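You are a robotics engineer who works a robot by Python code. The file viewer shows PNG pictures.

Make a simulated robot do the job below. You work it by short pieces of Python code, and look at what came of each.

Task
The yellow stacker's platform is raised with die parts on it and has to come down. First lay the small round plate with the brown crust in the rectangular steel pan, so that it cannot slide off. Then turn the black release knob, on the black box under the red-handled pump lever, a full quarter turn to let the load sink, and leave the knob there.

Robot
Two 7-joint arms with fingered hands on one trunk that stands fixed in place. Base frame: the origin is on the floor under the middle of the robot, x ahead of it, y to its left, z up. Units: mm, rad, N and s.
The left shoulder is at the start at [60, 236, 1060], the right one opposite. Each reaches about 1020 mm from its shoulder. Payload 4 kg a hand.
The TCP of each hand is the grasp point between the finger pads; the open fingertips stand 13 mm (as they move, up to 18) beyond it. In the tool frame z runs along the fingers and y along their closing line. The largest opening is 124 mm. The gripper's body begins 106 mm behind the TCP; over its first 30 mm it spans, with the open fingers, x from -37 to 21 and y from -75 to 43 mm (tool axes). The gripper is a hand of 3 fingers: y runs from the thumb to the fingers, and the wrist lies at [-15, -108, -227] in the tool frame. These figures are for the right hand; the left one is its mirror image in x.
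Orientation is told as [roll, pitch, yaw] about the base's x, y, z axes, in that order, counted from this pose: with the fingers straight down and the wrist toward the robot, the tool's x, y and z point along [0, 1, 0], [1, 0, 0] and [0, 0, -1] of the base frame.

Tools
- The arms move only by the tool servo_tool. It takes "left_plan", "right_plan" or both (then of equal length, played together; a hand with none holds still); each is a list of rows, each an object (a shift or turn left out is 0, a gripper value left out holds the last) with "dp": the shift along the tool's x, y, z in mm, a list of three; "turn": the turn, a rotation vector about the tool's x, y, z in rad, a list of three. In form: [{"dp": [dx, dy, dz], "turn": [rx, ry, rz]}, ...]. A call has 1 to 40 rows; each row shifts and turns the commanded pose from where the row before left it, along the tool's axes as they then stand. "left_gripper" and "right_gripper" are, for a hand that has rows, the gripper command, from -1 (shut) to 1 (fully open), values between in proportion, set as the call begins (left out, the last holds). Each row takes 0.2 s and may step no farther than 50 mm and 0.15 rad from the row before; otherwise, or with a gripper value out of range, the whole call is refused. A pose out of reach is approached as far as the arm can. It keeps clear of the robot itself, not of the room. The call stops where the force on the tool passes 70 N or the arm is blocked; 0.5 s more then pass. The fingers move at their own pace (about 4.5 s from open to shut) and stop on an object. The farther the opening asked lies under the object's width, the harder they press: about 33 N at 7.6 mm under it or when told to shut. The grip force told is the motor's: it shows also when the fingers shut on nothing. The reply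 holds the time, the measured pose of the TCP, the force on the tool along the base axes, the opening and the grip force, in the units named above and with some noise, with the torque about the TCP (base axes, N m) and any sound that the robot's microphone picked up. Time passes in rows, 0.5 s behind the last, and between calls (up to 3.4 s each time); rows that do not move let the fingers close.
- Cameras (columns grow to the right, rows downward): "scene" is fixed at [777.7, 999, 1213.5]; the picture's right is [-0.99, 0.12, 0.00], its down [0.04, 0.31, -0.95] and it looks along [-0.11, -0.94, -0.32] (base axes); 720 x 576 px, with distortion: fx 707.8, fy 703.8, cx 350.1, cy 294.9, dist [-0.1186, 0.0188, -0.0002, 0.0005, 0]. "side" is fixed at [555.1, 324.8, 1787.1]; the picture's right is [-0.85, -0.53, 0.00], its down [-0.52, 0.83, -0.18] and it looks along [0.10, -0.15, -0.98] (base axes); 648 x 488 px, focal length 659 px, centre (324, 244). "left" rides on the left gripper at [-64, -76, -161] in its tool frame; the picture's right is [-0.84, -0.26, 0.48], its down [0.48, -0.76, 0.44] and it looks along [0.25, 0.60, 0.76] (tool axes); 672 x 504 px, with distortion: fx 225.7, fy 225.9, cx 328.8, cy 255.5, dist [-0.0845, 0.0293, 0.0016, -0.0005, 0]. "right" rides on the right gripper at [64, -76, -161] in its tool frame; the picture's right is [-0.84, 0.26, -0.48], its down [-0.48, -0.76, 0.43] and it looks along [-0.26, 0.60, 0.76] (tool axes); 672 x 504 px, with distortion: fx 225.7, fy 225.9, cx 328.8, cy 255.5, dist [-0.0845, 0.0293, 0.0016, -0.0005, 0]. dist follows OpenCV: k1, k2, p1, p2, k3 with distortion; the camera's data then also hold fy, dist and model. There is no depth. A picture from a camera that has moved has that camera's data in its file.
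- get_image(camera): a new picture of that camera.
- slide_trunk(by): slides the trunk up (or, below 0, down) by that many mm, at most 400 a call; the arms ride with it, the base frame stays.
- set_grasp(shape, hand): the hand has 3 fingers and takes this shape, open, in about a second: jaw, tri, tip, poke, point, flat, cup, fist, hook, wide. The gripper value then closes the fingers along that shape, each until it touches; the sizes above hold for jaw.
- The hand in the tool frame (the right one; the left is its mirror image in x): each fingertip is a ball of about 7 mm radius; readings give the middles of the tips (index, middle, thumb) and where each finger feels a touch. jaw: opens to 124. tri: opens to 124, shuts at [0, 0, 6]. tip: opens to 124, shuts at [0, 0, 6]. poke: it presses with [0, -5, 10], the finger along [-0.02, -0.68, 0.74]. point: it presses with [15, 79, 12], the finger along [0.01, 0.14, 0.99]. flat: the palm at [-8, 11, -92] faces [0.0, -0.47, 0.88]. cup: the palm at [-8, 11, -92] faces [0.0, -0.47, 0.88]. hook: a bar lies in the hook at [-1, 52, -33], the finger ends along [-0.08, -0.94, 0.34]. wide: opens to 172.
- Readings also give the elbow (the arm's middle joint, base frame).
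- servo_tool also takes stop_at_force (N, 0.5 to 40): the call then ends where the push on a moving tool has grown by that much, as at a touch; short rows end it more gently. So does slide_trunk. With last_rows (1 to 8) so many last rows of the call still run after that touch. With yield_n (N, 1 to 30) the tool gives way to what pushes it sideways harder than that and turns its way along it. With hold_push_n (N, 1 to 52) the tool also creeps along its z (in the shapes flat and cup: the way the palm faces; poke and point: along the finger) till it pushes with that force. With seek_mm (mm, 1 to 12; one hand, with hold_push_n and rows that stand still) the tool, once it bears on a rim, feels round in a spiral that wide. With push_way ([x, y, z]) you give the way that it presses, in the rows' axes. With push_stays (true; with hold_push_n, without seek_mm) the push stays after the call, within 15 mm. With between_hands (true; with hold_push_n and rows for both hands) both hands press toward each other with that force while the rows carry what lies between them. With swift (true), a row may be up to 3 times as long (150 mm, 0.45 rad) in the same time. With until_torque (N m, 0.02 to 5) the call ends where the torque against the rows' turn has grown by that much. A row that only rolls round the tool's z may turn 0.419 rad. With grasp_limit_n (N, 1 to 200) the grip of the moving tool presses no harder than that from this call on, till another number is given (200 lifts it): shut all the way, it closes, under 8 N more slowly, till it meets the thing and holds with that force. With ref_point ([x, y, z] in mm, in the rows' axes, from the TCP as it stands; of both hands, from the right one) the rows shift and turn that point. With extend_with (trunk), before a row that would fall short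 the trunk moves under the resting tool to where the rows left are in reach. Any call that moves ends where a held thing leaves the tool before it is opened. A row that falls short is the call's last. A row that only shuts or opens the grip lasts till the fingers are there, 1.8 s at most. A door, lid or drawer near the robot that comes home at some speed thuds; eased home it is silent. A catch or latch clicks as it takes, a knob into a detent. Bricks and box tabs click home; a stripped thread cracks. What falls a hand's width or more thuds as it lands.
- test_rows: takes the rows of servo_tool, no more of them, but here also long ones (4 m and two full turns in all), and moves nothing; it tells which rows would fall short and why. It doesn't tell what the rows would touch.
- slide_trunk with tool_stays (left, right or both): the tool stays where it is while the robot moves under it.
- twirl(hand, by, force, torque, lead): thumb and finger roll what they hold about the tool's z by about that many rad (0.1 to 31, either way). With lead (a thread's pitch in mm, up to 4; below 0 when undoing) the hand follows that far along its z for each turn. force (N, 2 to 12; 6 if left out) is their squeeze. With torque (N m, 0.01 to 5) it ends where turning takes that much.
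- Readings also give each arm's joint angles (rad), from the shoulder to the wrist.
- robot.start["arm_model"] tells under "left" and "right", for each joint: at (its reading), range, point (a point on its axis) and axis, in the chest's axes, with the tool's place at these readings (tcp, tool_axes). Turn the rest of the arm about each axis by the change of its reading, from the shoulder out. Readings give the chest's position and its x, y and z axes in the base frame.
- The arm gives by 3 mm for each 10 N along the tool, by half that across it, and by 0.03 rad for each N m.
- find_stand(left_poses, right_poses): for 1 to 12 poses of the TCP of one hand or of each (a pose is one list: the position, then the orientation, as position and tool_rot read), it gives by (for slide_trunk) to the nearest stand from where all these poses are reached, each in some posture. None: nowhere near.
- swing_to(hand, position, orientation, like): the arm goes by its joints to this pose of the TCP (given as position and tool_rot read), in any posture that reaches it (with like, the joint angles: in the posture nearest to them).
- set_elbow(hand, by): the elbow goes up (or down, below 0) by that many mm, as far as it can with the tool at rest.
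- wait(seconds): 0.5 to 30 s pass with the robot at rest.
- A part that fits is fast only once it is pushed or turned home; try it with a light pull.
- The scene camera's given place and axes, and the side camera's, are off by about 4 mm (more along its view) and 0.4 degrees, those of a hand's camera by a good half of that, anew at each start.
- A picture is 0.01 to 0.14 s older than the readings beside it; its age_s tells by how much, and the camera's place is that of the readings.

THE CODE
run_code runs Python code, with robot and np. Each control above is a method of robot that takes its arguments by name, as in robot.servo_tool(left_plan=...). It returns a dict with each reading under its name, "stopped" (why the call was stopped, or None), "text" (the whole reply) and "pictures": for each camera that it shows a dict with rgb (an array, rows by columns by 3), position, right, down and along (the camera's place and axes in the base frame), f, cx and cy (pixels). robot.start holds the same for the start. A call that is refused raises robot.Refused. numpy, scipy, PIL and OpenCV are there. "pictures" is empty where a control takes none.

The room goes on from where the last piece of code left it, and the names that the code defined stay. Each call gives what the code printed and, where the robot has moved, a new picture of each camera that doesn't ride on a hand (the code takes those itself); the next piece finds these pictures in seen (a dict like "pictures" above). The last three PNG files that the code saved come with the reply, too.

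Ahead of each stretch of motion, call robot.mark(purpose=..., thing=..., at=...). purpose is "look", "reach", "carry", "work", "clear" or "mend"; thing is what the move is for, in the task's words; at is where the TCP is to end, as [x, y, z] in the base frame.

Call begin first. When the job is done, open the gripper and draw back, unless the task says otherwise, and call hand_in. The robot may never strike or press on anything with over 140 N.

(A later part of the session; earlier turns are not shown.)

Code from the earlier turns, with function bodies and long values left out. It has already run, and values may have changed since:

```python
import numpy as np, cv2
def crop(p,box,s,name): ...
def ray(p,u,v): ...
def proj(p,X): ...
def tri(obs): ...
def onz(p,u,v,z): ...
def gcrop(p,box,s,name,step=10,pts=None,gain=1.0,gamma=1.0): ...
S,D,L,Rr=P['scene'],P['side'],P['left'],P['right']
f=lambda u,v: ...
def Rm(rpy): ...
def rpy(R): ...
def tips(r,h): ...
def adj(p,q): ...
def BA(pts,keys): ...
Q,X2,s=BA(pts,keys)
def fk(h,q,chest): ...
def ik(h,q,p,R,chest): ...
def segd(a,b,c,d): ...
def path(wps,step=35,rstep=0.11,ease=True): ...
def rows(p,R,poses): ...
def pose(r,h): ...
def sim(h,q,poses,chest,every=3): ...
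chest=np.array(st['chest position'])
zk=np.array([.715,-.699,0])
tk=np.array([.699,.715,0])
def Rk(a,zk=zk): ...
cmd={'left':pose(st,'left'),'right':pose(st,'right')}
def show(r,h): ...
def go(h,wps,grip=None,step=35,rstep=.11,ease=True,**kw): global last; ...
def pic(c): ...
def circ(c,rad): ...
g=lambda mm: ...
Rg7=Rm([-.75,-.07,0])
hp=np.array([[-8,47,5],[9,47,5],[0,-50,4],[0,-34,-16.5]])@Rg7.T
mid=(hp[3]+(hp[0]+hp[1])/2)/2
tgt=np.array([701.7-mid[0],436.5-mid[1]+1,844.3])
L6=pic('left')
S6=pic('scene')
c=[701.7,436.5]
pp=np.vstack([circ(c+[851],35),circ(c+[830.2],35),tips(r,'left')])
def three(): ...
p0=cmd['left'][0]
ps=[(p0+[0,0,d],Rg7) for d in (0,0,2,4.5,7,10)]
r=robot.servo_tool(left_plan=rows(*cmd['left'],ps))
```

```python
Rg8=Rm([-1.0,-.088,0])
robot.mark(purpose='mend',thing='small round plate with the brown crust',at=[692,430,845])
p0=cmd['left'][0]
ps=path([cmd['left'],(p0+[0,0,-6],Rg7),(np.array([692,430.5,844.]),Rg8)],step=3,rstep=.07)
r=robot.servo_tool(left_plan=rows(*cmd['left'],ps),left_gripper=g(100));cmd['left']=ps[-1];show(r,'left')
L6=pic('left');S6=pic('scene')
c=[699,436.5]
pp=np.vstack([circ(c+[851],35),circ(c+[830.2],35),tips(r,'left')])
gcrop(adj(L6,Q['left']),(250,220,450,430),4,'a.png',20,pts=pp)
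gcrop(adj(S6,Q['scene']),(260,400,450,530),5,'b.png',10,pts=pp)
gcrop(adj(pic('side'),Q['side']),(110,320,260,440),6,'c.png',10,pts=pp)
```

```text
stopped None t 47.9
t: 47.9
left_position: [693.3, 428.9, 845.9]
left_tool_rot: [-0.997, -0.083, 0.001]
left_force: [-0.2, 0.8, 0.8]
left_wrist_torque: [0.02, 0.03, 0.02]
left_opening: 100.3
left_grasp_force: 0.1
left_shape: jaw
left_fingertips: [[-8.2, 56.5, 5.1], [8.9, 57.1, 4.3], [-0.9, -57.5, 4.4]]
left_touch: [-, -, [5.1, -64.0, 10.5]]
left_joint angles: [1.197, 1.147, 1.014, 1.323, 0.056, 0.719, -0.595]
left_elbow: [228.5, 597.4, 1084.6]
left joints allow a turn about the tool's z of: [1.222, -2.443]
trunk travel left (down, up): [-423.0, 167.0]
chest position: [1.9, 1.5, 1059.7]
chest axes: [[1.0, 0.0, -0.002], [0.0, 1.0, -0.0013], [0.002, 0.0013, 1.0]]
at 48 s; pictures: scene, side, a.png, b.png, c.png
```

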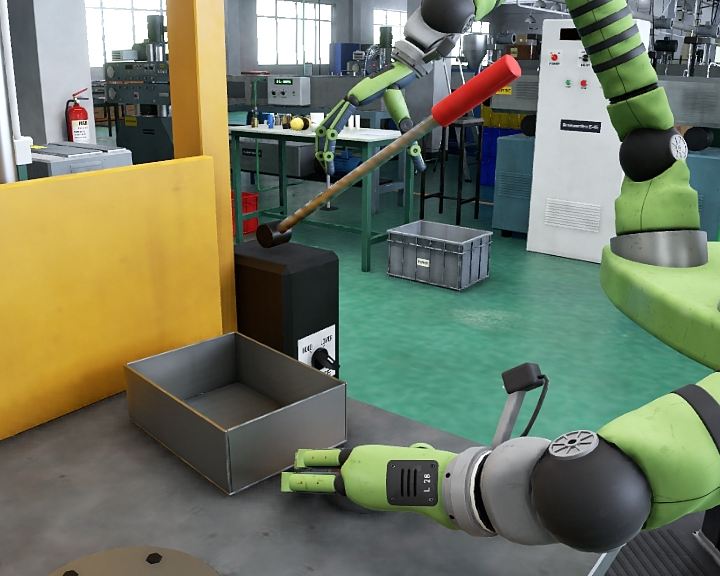

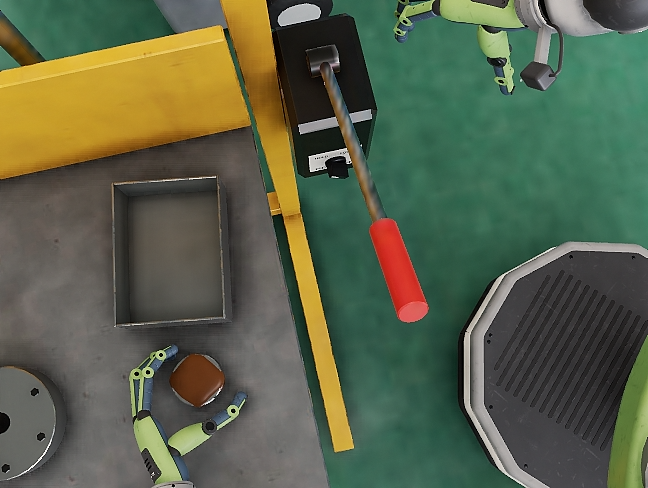

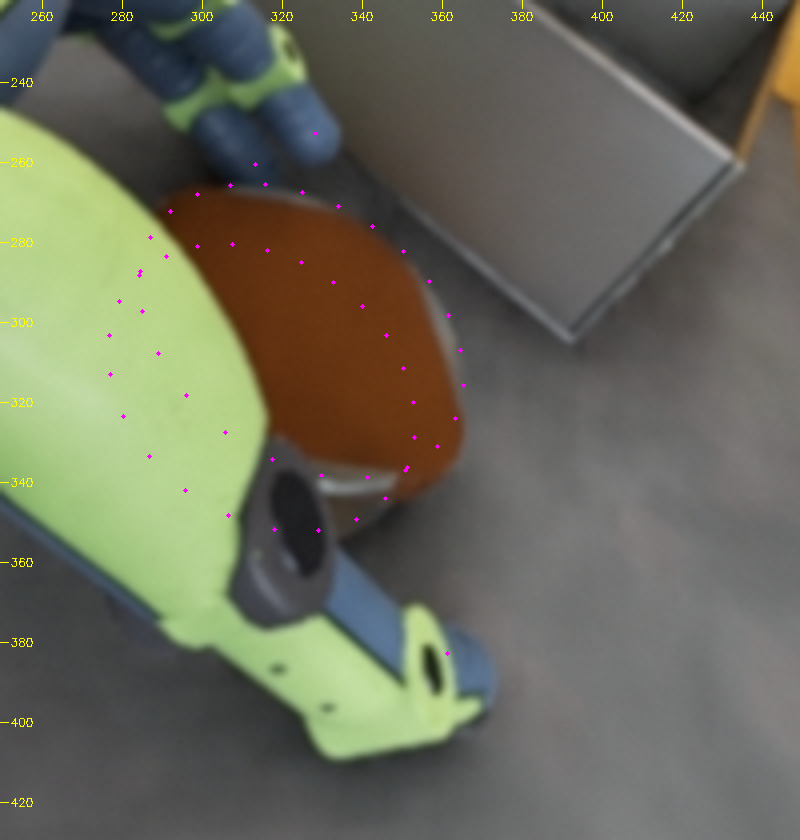

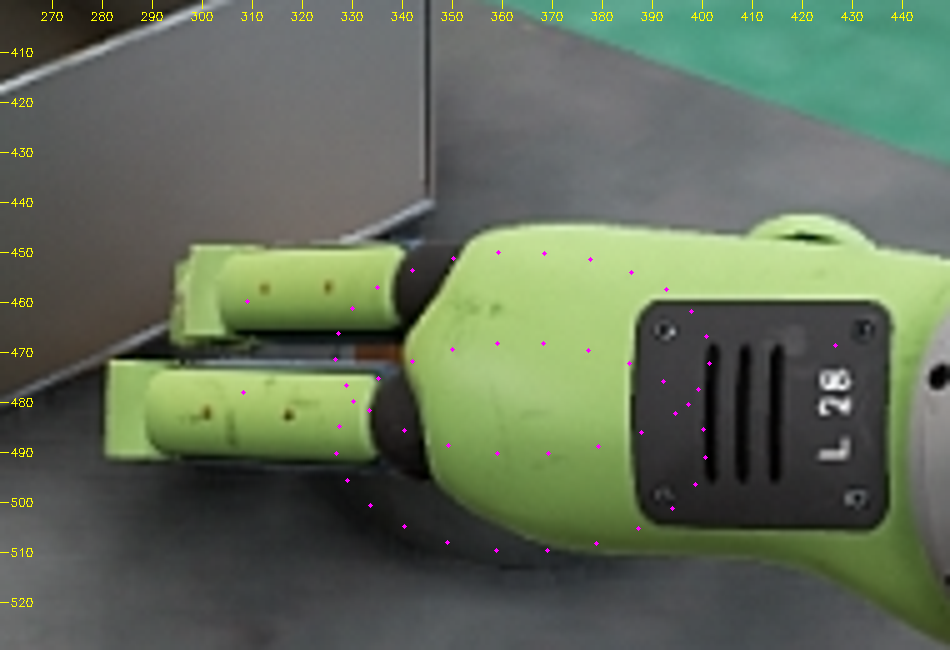

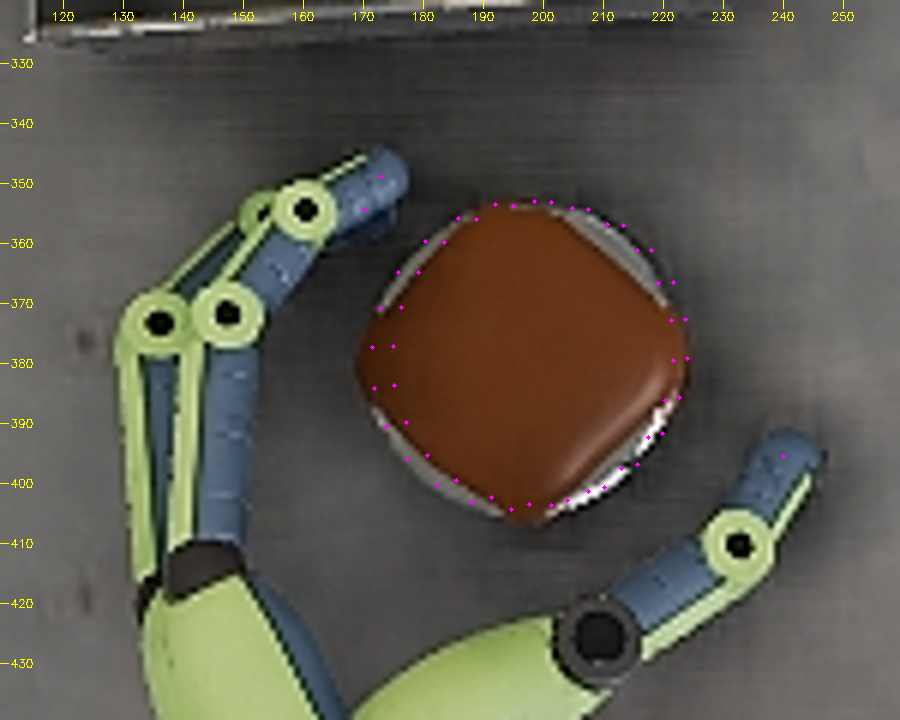

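```python
robot.mark(purpose='mend',thing='small round plate with the brown crust',at=[693,430,844])
p0=cmd['left'][0]
ps=[(p0+[0,1,0],Rg8),(p0+[0,1,0],Rg8),(p0+[0,1,-1],Rg8),(p0+[0,1,-2.2],Rg8)]
r=robot.servo_tool(left_plan=rows(*cmd['left'],ps)+[{}]*6,left_gripper=-1,grasp_limit_n=22);cmd['left']=ps[-1];show(r,'left')
def base_pts(r,h,k):
    p,R=pose(r,h);return [None if (t is None or isinstance(t,str)) else (p+R@np.array(t)).round(1) for t in r[h+'_'+k]]
print(base_pts(r,'left','fingertips'));print(base_pts(r,'left','touch'))
three()
```

```text
stopped None t 51.3
t: 51.3
left_position: [693.0, 429.6, 849.7]
left_tool_rot: [-1.003, -0.089, 0.005]
left_force: [-2.4, -2.1, 12.0]
left_mean force: [-2.14, -1.43, 12.16]
left_wrist_torque: [0.06, 0.14, 0.14]
left_opening: 69.5
left_grasp_force: 21.9
left_shape: jaw
left_fingertips: [[-8.5, 35.5, 4.3], [9.6, 44.9, 4.5], [-2.0, -43.9, 6.9]]
left_touch: [[-4.3, 35.3, 10.3], [10.5, 41.2, 4.4], [0.3, -27.6, -10.0]]
left_joint angles: [1.197, 1.148, 1.018, 1.316, 0.059, 0.724, -0.595]
left_elbow: [228.3, 599.3, 1080.6]
left joints allow a turn about the tool's z of: [1.222, -2.443]
trunk travel left (down, up): [-423.0, 167.0]
chest position: [1.2, 0.5, 1060.0]
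chest axes: [[1.0, 0.0, -0.0012], [0.0, 1.0, -0.0008], [0.0012, 0.0008, 1.0]]
[array([728. , 421.6, 857.7]), array([738.6, 431.2, 843.2]), array([649.5, 422.5, 843.8])]
[array([728.4, 418.8, 850.9]), array([735. , 431.7, 842.2]), array([665. , 438.1, 852.4])]
at 51 s; pictures: scene, side, a.png, b.png, c.png
```

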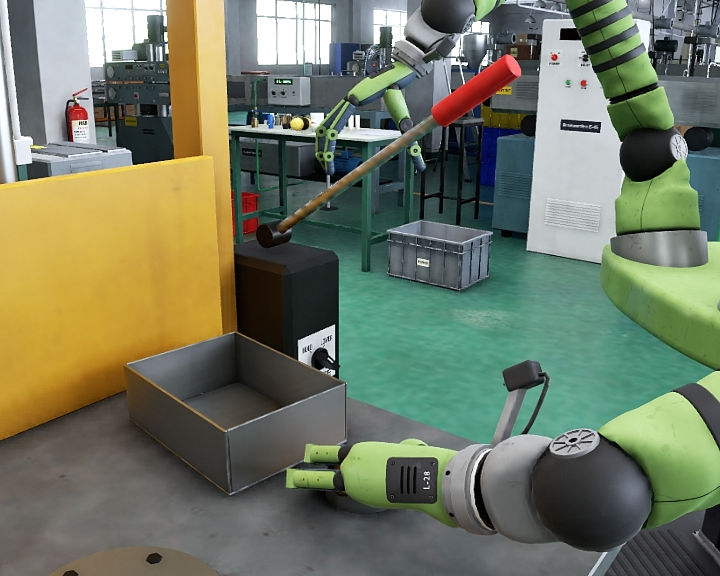

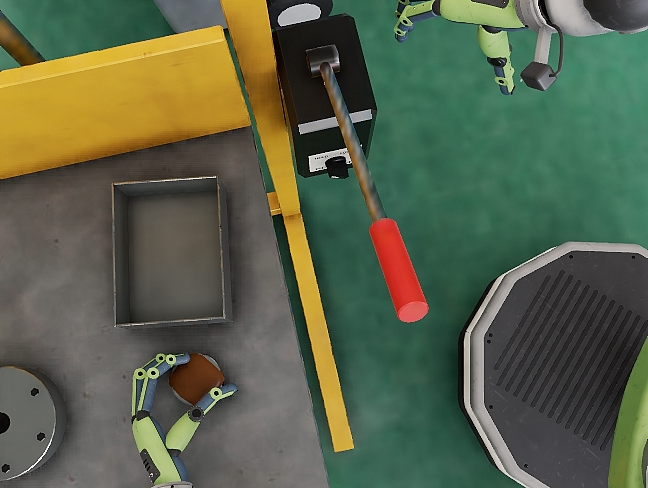

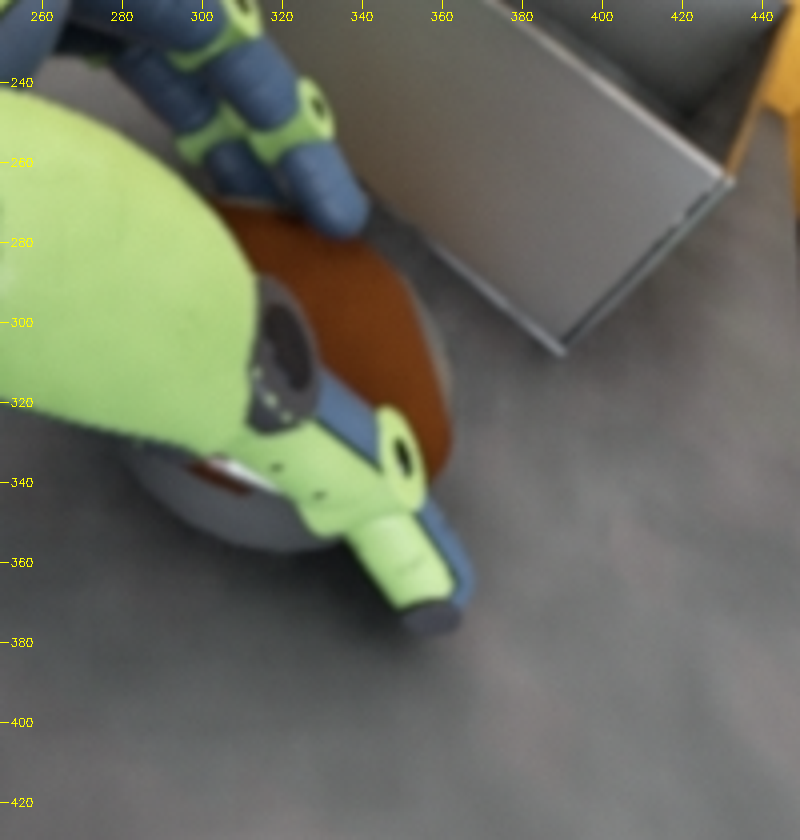

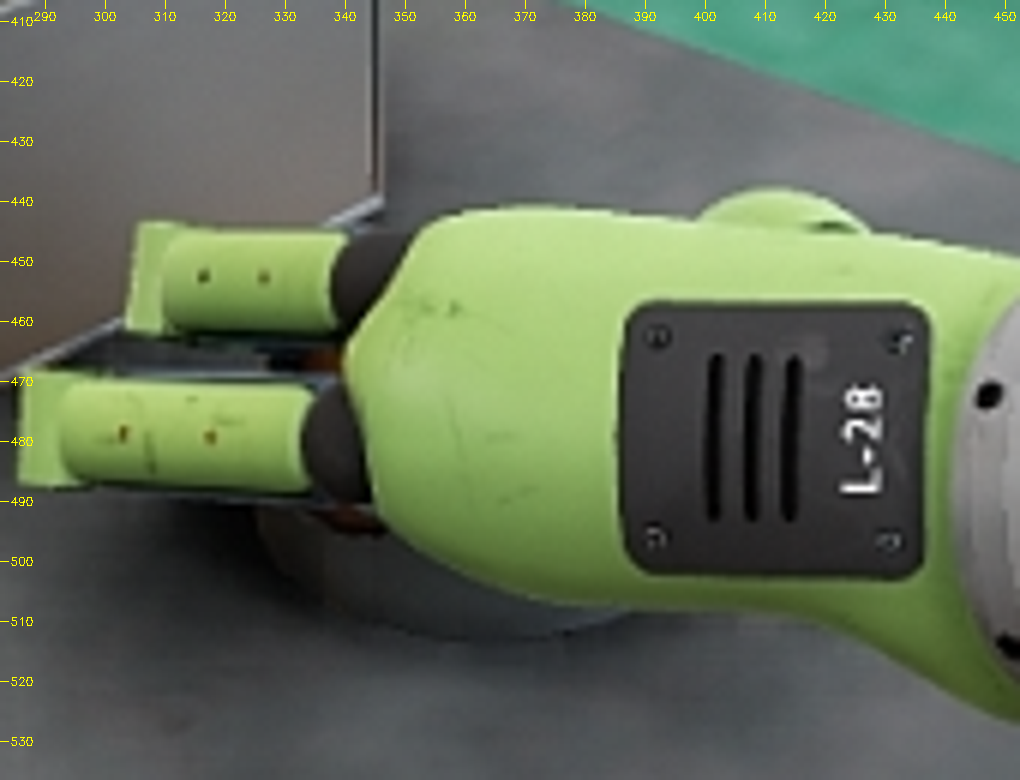

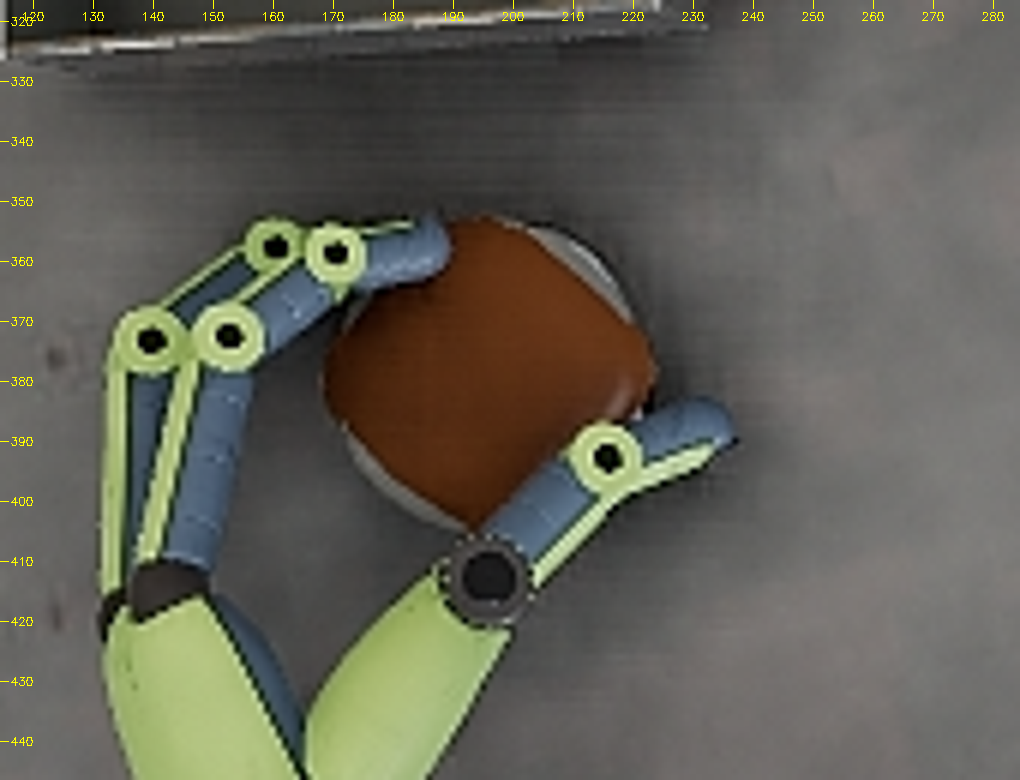

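```python
from scipy.ndimage import map_coordinates
def edgepts(p,a,b,n=12,w=6):
    out=[];im=np.array(p['rgb']).astype(float)
    for s in np.linspace(0,1,n):
        c=np.array(a)*(1-s)+np.array(b)*s
        prof=[]
        for d in np.arange(-16,17,2):
            u,v=proj(p,c+tk*d)[0]
            prof.append(np.mean([map_coordinates(im[:,:,k],[[v],[u]],order=1)[0] for k in (0,)]))
        out.append(prof)
    return np.array(out).round().astype(int)
e=lambda s,d=654:tk*d+zk*s+[0,0,830.4]
print(np.arange(-16,17,2)+654)
for nm,p in(('side',D),('scene',S),('left',L)):
    print(nm);print(edgepts(adj(p,Q[nm]),e(130),e(250),4))
pp=np.array([e(s) for s in range(0,460,20)])
gcrop(adj(D,Q['side']),(230,250,380,440),5,'a.png',20,pts=pp)
gcrop(adj(L,Q['left']),(320,180,460,390),5,'b.png',20,pts=pp)
gcrop(adj(pic('left'),Q['left']),(250,200,672,504),3,'c.png',20,pts=pp)
```

```text
[638 640 642 644 646 648 650 652 654 656 658 660 662 664 666 668 670]
side
[[ 61  39  39  41  43  46  46  46 100 111 114 113 113 112 114 115 115]
 [ 36  29  29  29  33  35  37  53  91 100 108 109 108 110 110 111 111]
 [ 25  24  25  25  27  29  29  50  85 111 117 117 118 120 119 119 119]
 [ 19  18  19  22  25  28  29  95  80 110 104 106 103 100 100 100  99]]
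scene
[[ 90  89  87  87  85  84  83  82  82  89  97 100 109 114 110 111 111]
 [ 79  81  81  82  83  84  83  82  82  89  96  99 108 112 112 114 114]
 [ 87  88  90  89  89  86  84  81  82  91  99 111 118 119 118 121 123]
 [ 91  91  90  88  85  82  81  80  87  98  99 104 109 109 109 107 107]]
left
[[ 59  61  65  69  71  75  80  95 116 127 127 127 127 128 128 129 129]
 [ 60  61  62  63  64  66  69  83 102 117 126 128 128 130 131 131 129]
 [ 51  54  57  63  65  70  77  95 116 129 135 135 135 138 139 140 141]
 [168 134 102  83  73  67  69  81  99 115 124 124 122 120 120 120 121]]
at 51 s; pictures: a.png, b.png, c.png
```

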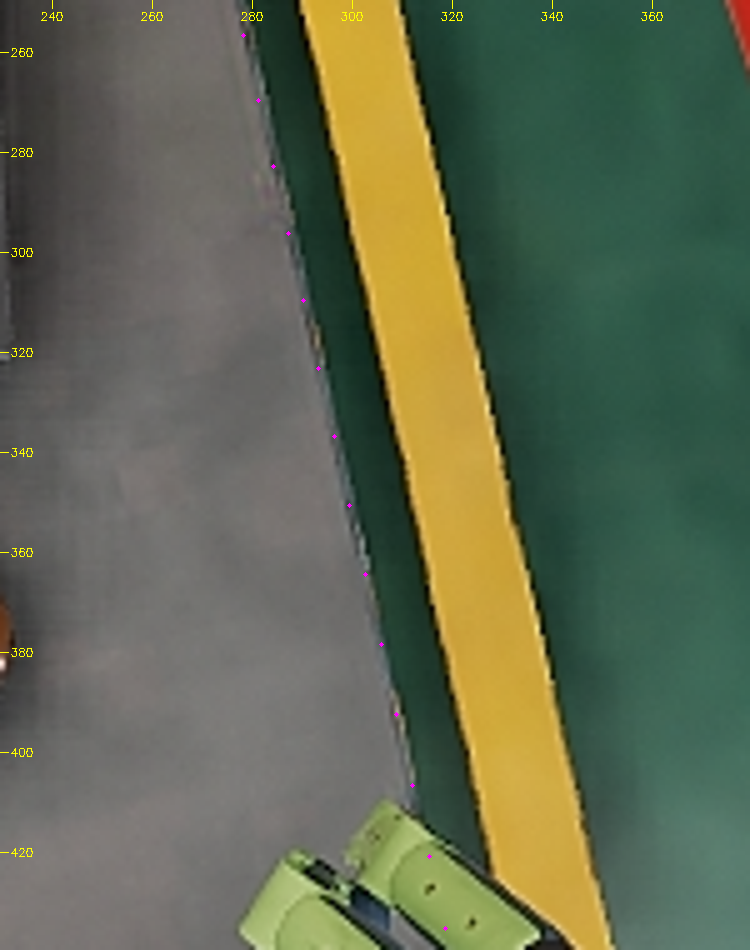

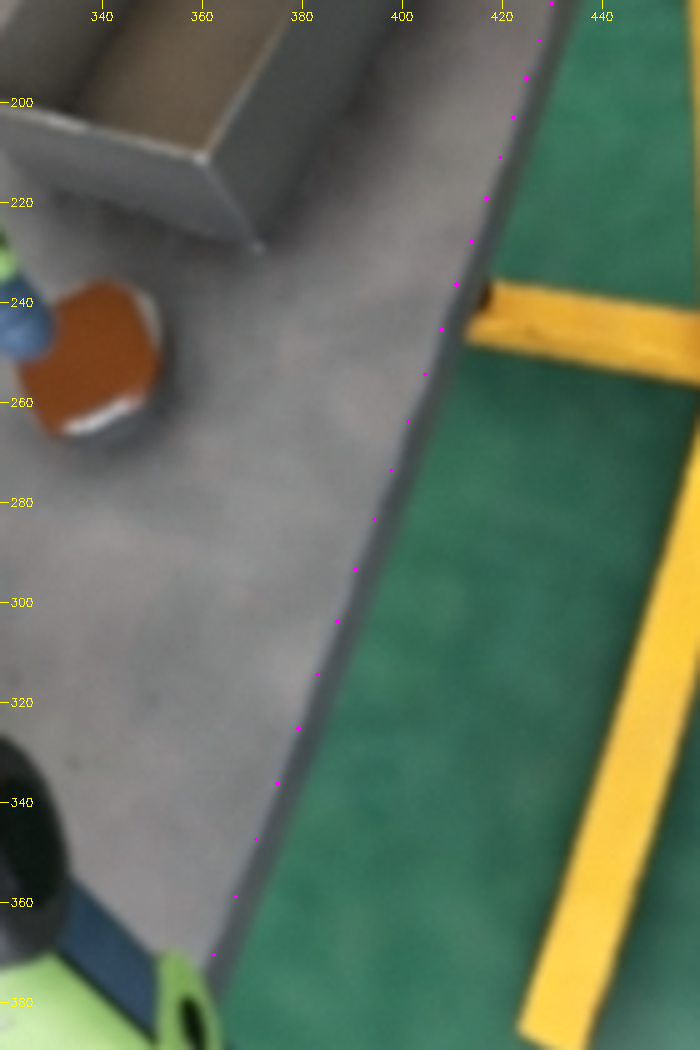

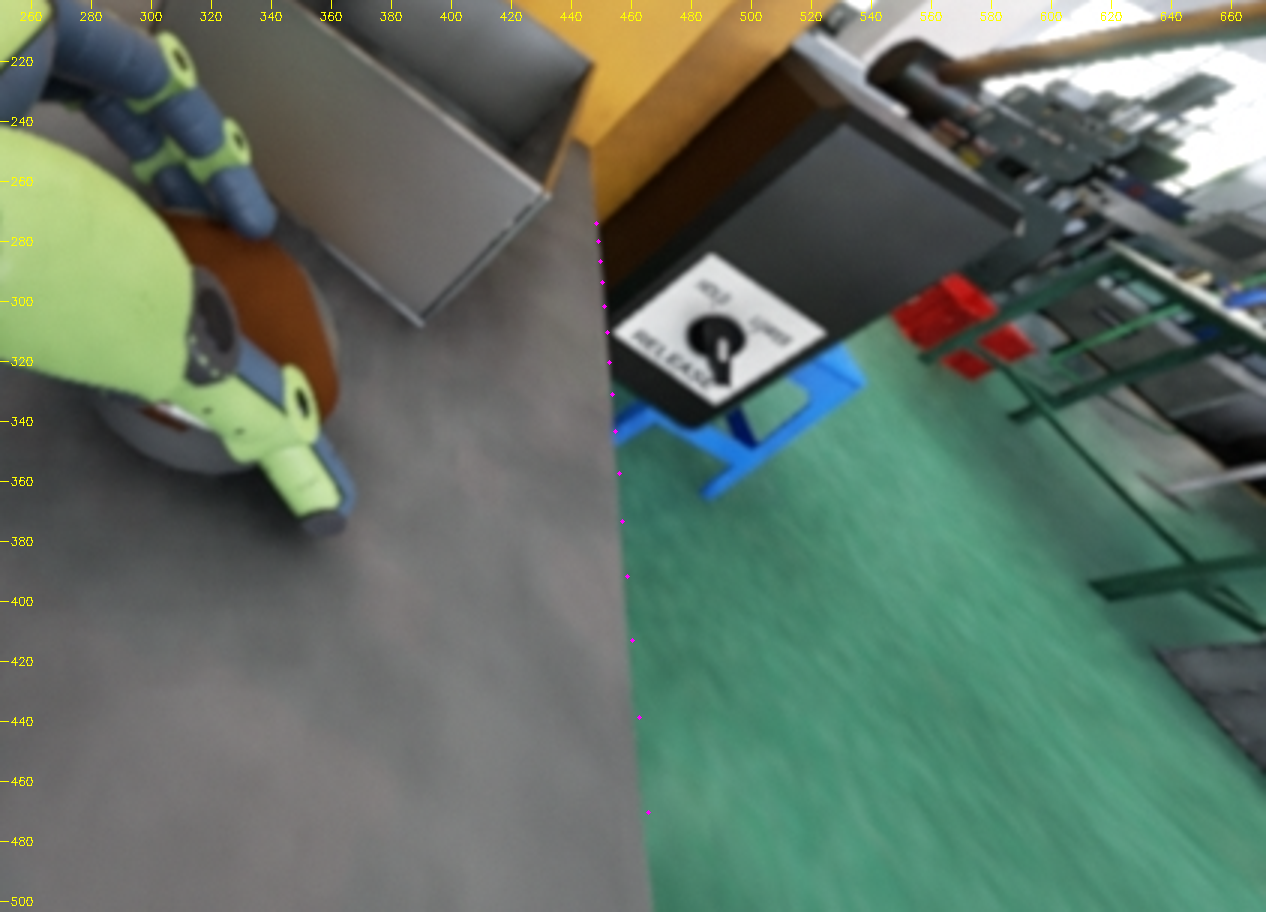

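```python
L7=pic('left')
yw=.6;dr=np.array([np.cos(yw),np.sin(yw),0])
Rd=Rm([0,-.02,yw])
pc=np.array([699.5,437.7,0])
pe=pc-dr*((pc@tk-687.5)/(dr@tk))
p0=cmd['left'][0]
w=[cmd['left'],(p0+[0,1,3],Rm([-.93,-.08,0.03])),(np.array([695,434,845.]),Rm([-.5,-.05,.3])),(pc-4*dr+[0,1,845],Rd)]
ps=path(w,step=6,rstep=.1)
ps+=path([ps[-1],(pe-8.4*dr+[0,1,845],Rd)],step=11)
print(len(ps),pe)
sim('left',r['left_joint angles'],ps,chest)
rw=[{}]*2+rows(*cmd['left'],ps)
print(robot.test_rows(left_plan=rw)['text'])
robot.mark(purpose='mend',thing='small round plate with the brown crust',at=ps[-1][0].tolist())
r=robot.servo_tool(left_plan=rw,left_gripper=g(85));cmd['left']=ps[-1];show(r,'left')
print(base_pts(r,'left','fingertips'))
three()
```

```text
27 [603.211 371.825   0.   ]
0 [692. 432. 844.] [ 1.2   1.12  1.    1.35  0.04  0.67 -0.59] 0.0 elb [ 224.  598. 1091.] wr [571. 623. 954.] lev: fore 440 up 431 hand 403 cam 372
3 [693. 433. 845.] [ 1.18  0.95  0.91  1.53  0.01  0.4  -0.5 ] 0.0 elb [ 219.  589. 1155.] wr [555. 583. 993.] lev: fore 392 up 422 hand 402 cam 330
6 [695. 434. 845.] [ 0.94  0.71  0.6   1.71 -0.    0.08 -0.3 ] 0.0 elb [ 245.  535. 1249.] wr [ 547.  517. 1031.] lev: fore 311 up 381 hand 329 cam 282
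9 [696. 435. 845.] [ 0.23  0.6  -0.19  1.77  0.16 -0.02 -0.1 ] 0.0 elb [ 308.  403. 1325.] wr [ 566.  449. 1060.] lev: fore 200 up 283 hand 260 cam 248
12 [696. 436. 845.] [-0.28  0.77 -0.78  1.75  0.32  0.03  0.03] 0.0 elb [ 352.  275. 1330.] wr [ 589.  397. 1069.] lev: fore 97 up 203 hand 219 cam 232
15 [685. 429. 845.] [-0.38  0.81 -0.89  1.79  0.35  0.03  0.07] 0.0 elb [ 354.  241. 1330.] wr [ 584.  378. 1069.] lev: fore 72 up 198 hand 203 cam 221
18 [661. 412. 845.] [-0.45  0.78 -0.91  1.89  0.36 -0.02  0.07] 0.0 elb [ 342.  231. 1344.] wr [ 559.  361. 1069.] lev: fore 70 up 217 hand 186 cam 203
21 [632. 392. 845.] [-0.52  0.75 -0.94  2.    0.37 -0.07  0.08] 0.0 elb [ 327.  220. 1358.] wr [ 531.  342. 1069.] lev: fore 73 up 238 hand 170 cam 186
24 [607. 376. 845.] [-0.58  0.73 -0.97  2.09  0.38 -0.12  0.08] 0.0 elb [ 314.  210. 1368.] wr [ 506.  325. 1069.] lev: fore 80 up 256 hand 161 cam 175
26 [596. 368. 845.] [-0.61  0.73 -0.98  2.13  0.38 -0.14  0.09] 0.0 elb [ 308.  205. 1372.] wr [ 495.  317. 1069.] lev: fore 85 up 264 hand 159 cam 172
every row is in reach
left fingertips at the last pose, as now bent (base frame): [[630.0, 381.0, 843.0], [628.0, 401.0, 842.0], [562.0, 342.0, 838.0]]
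stopped None t 60.1
t: 60.1
left_position: [597.6, 368.6, 847.4]
left_tool_rot: [-0.005, -0.024, 0.598]
left_force: [0.0, 0.5, -0.2]
left_wrist_torque: [-0.01, 0.0, 0.02]
left_opening: 87.1
left_grasp_force: 0.1
left_shape: jaw
left_fingertips: [[-8.8, 49.3, 4.9], [9.1, 49.6, 5.2], [-0.2, -50.9, 4.8]]
left_touch: [[-5.9, 44.2, 4.6], [7.9, 44.3, 5.2], -]
left_joint angles: [-0.625, 0.716, -0.988, 2.133, 0.387, -0.138, 0.08]
left_elbow: [305.8, 206.2, 1373.0]
left joints allow a turn about the tool's z of: [4.189, -3.316]
trunk travel left (down, up): [-423.0, 167.0]
chest position: [2.4, -0.3, 1060.2]
chest axes: [[1.0, 0.0, -0.0021], [0.0, 1.0, -0.0002], [0.0021, 0.0002, 1.0]]
[array([643.4, 389.1, 843.7]), array([633.6, 404.1, 843.3]), array([555.8, 339.8, 841.4])]
at 60 s; pictures: scene, side, a.png, b.png, c.png
```

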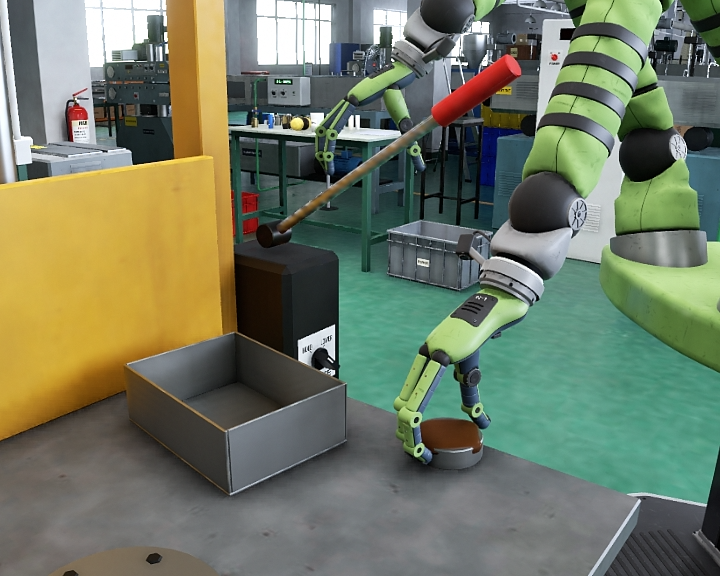

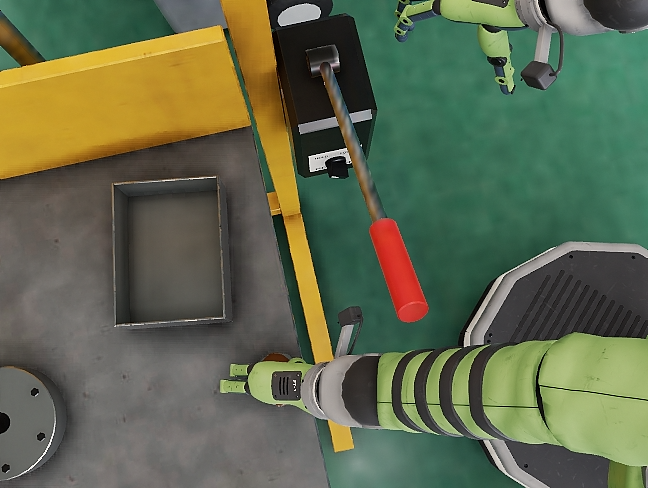

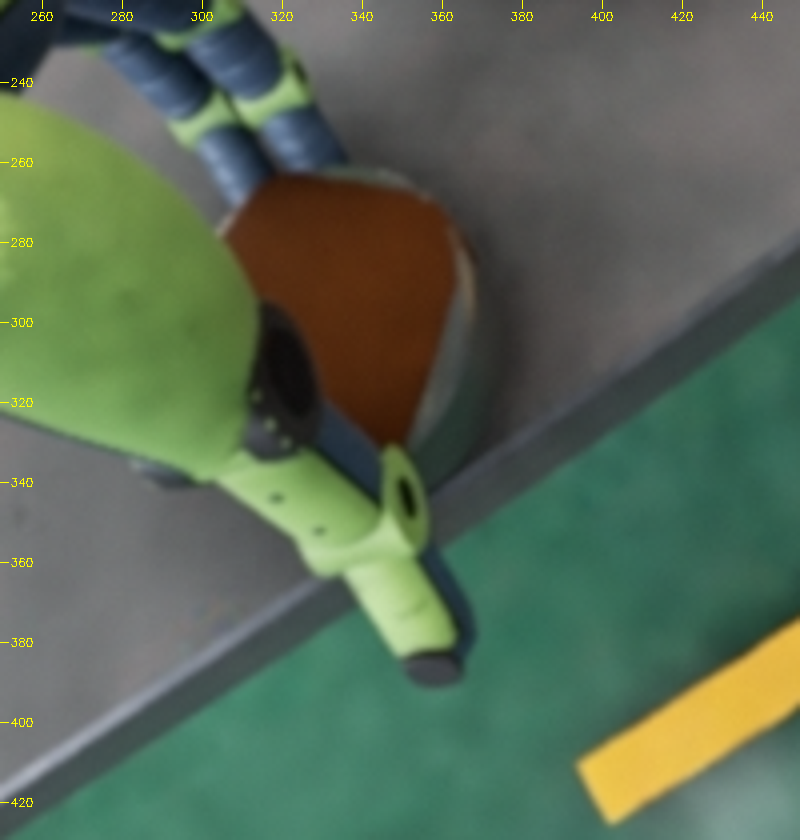

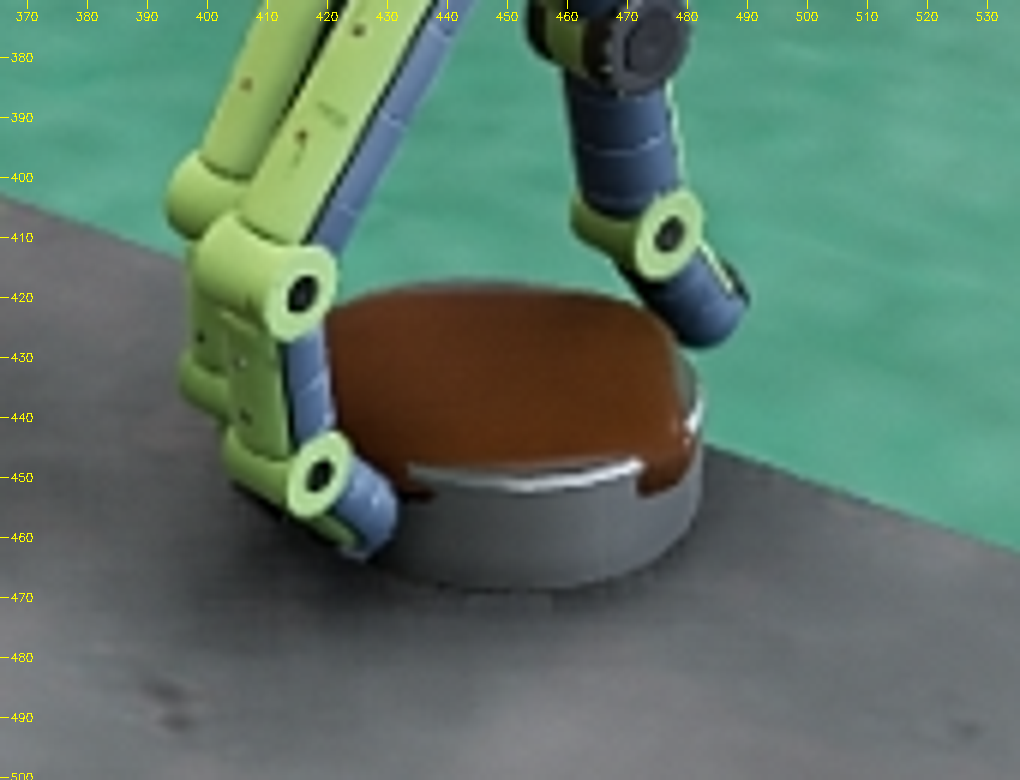

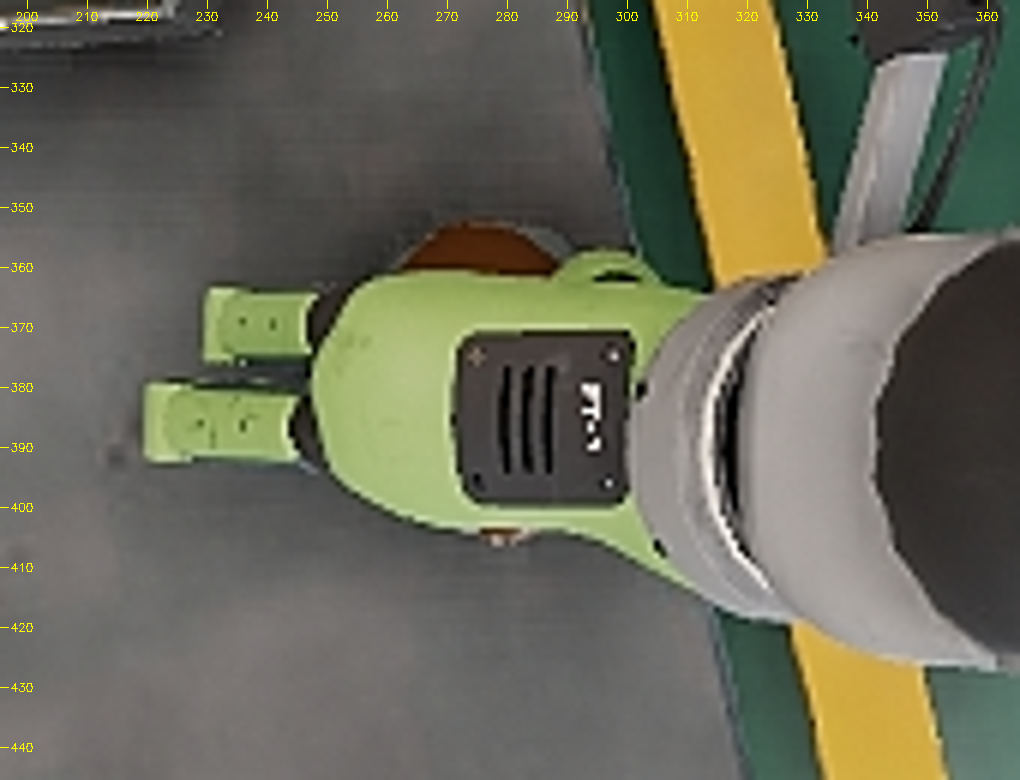

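```python
def redc(p):
    a=np.array(p['rgb']).astype(int);return (a[:,:,0]>140)&(a[:,:,1]<80)&(a[:,:,2]<80)
for nm,p0_,box in(('side',D,(360,210,440,330)),('scene',S,(425,50,525,130))):
    for p in(p0_,pic(nm)):
        m=redc(p)[box[1]:box[3],box[0]:box[2]];print(nm,np.argwhere(m).mean(0),m.sum())
ft=np.array([0,49.5,5.])
F=cmd['left'][0]+Rd@ft
Re=Rm([0,-.26,yw])
pE=F-3.5*dr+[0,0,0]-Re@ft
ps=path([cmd['left'],(cmd['left'][0]-3*dr+[0,0,-2],Rm([0,-.06,yw])),(pE,Re)],step=3,rstep=.05)
q=sim('left',r['left_joint angles'],ps,chest,2)
Rp=Rm([0,-.26,-.6])
ps2=path([ps[-1],(pE+[0,0,15],Re),(pE+[0,5,70],Rm([0,-.26,.15])),([690,355,945],Rm([0,-.26,-.25])),([820,312,945],Rp),([820,312,850],Rm([0,0,-.6]))],step=20,rstep=.08)
q=sim('left',q,ps2,chest,2)
```

```text
side [60.386 37.585] 2940
side [60.872 37.832] 2975
scene [37.465 45.914] 1161
scene [37.33  46.008] 1156
0 [595. 367. 844.] [-0.62  0.73 -0.97  2.15  0.39 -0.17  0.09] 0.0 elb [ 307.  204. 1373.] wr [ 490.  313. 1066.] lev: fore 88 up 265 hand 161 cam 173
2 [594. 366. 840.] [-0.63  0.74 -0.96  2.2   0.4  -0.32  0.11] 0.0 elb [ 310.  198. 1370.] wr [ 473.  302. 1051.] lev: fore 97 up 262 hand 173 cam 180
4 [594. 366. 835.] [-0.62  0.77 -0.93  2.26  0.41 -0.49  0.14] 0.0 elb [ 317.  190. 1363.] wr [ 456.  291. 1031.] lev: fore 106 up 254 hand 191 cam 192
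5 [594. 366. 833.] [-0.62  0.79 -0.92  2.27  0.41 -0.54  0.15] 0.0 elb [ 320.  186. 1359.] wr [ 451.  287. 1024.] lev: fore 109 up 250 hand 198 cam 197
0 [594. 366. 844.] [-0.65  0.77 -0.95  2.27  0.42 -0.52  0.14] 0.0 elb [ 312.  186. 1367.] wr [ 451.  287. 1035.] lev: fore 110 up 261 hand 189 cam 188
2 [594. 367. 861.] [-0.64  0.69 -0.95  2.29  0.31 -0.52  0.1 ] 0.0 elb [ 295.  209. 1382.] wr [ 445.  299. 1052.] lev: fore 117 up 279 hand 181 cam 179
4 [594. 368. 877.] [-0.58  0.58 -0.92  2.3   0.15 -0.51  0.07] 0.0 elb [ 276.  244. 1396.] wr [ 438.  319. 1068.] lev: fore 131 up 299 hand 178 cam 175
6 [594. 371. 891.] [-0.5   0.48 -0.86  2.29 -0.06 -0.49  0.06] 0.0 elb [ 255.  284. 1406.] wr [ 433.  343. 1083.] lev: fore 151 up 322 hand 181 cam 173
8 [595. 371. 908.] [-0.37  0.38 -0.75  2.27 -0.32 -0.43  0.09] 0.0 elb [ 231.  322. 1411.] wr [ 433.  368. 1099.] lev: fore 170 up 347 hand 186 cam 170
10 [628. 366. 929.] [-0.16  0.34 -0.53  2.14 -0.66 -0.32  0.27] 0.0 elb [ 226.  353. 1404.] wr [ 466.  388. 1120.] lev: fore 168 up 354 hand 177 cam 154
12 [678. 357. 944.] [ 0.17  0.38 -0.14  1.95 -1.28 -0.21  0.72] 0.0 elb [ 241.  391. 1381.] wr [ 522.  405. 1135.] lev: fore 167 up 346 hand 178 cam 147
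14 [725. 345. 945.] [ 0.19  0.49 -0.1   1.76 -1.84 -0.27  1.22] 0.0 elb [ 276.  392. 1358.] wr [ 576.  412. 1136.] lev: fore 167 up 313 hand 194 cam 155
16 [777. 328. 945.] [ 0.1   0.62 -0.2   1.54 -2.05 -0.42  1.44] 0.0 elb [ 321.  370. 1332.] wr [ 637.  410. 1136.] lev: fore 155 up 259 hand 219 cam 169
18 [813. 315. 945.] [ 0.07  0.73 -0.25  1.35 -2.15 -0.56  1.53] 0.0 elb [ 353.  356. 1304.] wr [ 682.  411. 1136.] lev: fore 146 up 216 hand 244 cam 185
20 [820. 312. 942.] [ 0.05  0.78 -0.29  1.25 -2.22 -0.65  1.6 ] 0.0 elb [ 366.  347. 1292.] wr [ 701.  412. 1139.] lev: fore 139 up 197 hand 255 cam 192
22 [820. 312. 916.] [ 0.01  0.84 -0.36  1.2  -2.29 -0.68  1.7 ] 0.0 elb [ 381.  331. 1278.] wr [ 715.  402. 1126.] lev: fore 121 up 171 hand 259 cam 197
24 [820. 312. 881.] [-0.01  0.92 -0.41  1.15 -2.33 -0.69  1.75] 0.0 elb [ 398.  319. 1257.] wr [ 729.  393. 1101.] lev: fore 103 up 145 hand 264 cam 206
26 [820. 312. 850.] [-0.02  0.98 -0.44  1.1  -2.36 -0.7   1.8 ] 0.0 elb [ 411.  309. 1237.] wr [ 740.  385. 1077.] lev: fore 93 up 124 hand 270 cam 216
at 60 s; pictures: none, as the robot has not moved
```

```python
robot.mark(purpose='mend',thing='small round plate with the brown crust',at=pE.tolist())
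r=robot.servo_tool(left_plan=rows(*cmd['left'],ps),stop_at_force=8);cmd['left']=ps[-1];show(r,'left')
if r['stopped'] is None:
    r=robot.servo_tool(left_plan=[{}]*3,left_gripper=-1,grasp_limit_n=30);show(r,'left')
print(base_pts(r,'left','fingertips'));print(base_pts(r,'left','touch'))
three()
```

```text
stopped None t 62.0
t: 62.0
left_position: [594.7, 365.5, 834.9]
left_tool_rot: [-0.003, -0.263, 0.599]
left_force: [1.7, 1.6, 0.2]
left_wrist_torque: [0.03, 0.0, 0.01]
left_opening: 87.5
left_grasp_force: 0.0
left_shape: jaw
left_fingertips: [[-6.8, 49.7, 5.1], [8.5, 50.0, 3.6], [-0.2, -50.9, 4.8]]
left_touch: [-, [7.6, 44.1, 2.9], -]
left_joint angles: [-0.637, 0.782, -0.93, 2.278, 0.412, -0.546, 0.155]
left_elbow: [317.6, 183.8, 1360.6]
left joints allow a turn about the tool's z of: [6.283, -0.524]
trunk travel left (down, up): [-423.0, 167.0]
chest position: [2.4, -0.3, 1060.2]
chest axes: [[1.0, 0.0, -0.0021], [0.0, 1.0, -0.0002], [0.0021, 0.0002, 1.0]]
stopped None t 63.3
t: 63.3
left_position: [594.6, 365.6, 834.5]
left_tool_rot: [-0.002, -0.268, 0.598]
left_force: [-0.6, -1.8, -0.1]
left_mean force: [0.33, -0.06, 0.17]
left_wrist_torque: [0.08, -0.1, -0.01]
left_opening: 86.3
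left_grasp_force: 29.8
left_shape: jaw
left_fingertips: [[-9.1, 46.3, 5.6], [9.0, 48.3, 4.4], [1.2, -39.0, 8.8]]
left_touch: [[-7.1, 41.6, 4.4], [8.4, 45.3, 3.2], [-2.0, -22.0, -14.9]]
left_joint angles: [-0.637, 0.784, -0.93, 2.281, 0.414, -0.553, 0.157]
left_elbow: [316.8, 184.4, 1360.5]
left joints allow a turn about the tool's z of: [6.283, -0.524]
trunk travel left (down, up): [-423.0, 167.0]
chest position: [2.3, -0.5, 1060.2]
chest axes: [[1.0, 0.0, -0.002], [0.0, 1.0, -0.0001], [0.002, 0.0001, 1.0]]
[array([637.9, 384. , 841.4]), array([629. , 399.9, 843. ]), array([564.8, 346.7, 815.7])]
[array([632.7, 383. , 841.3]), array([626.7, 397.6, 843.4]), array([574.9, 349.8, 843. ])]
at 63 s; pictures: scene, side, a.png, b.png, c.png
```

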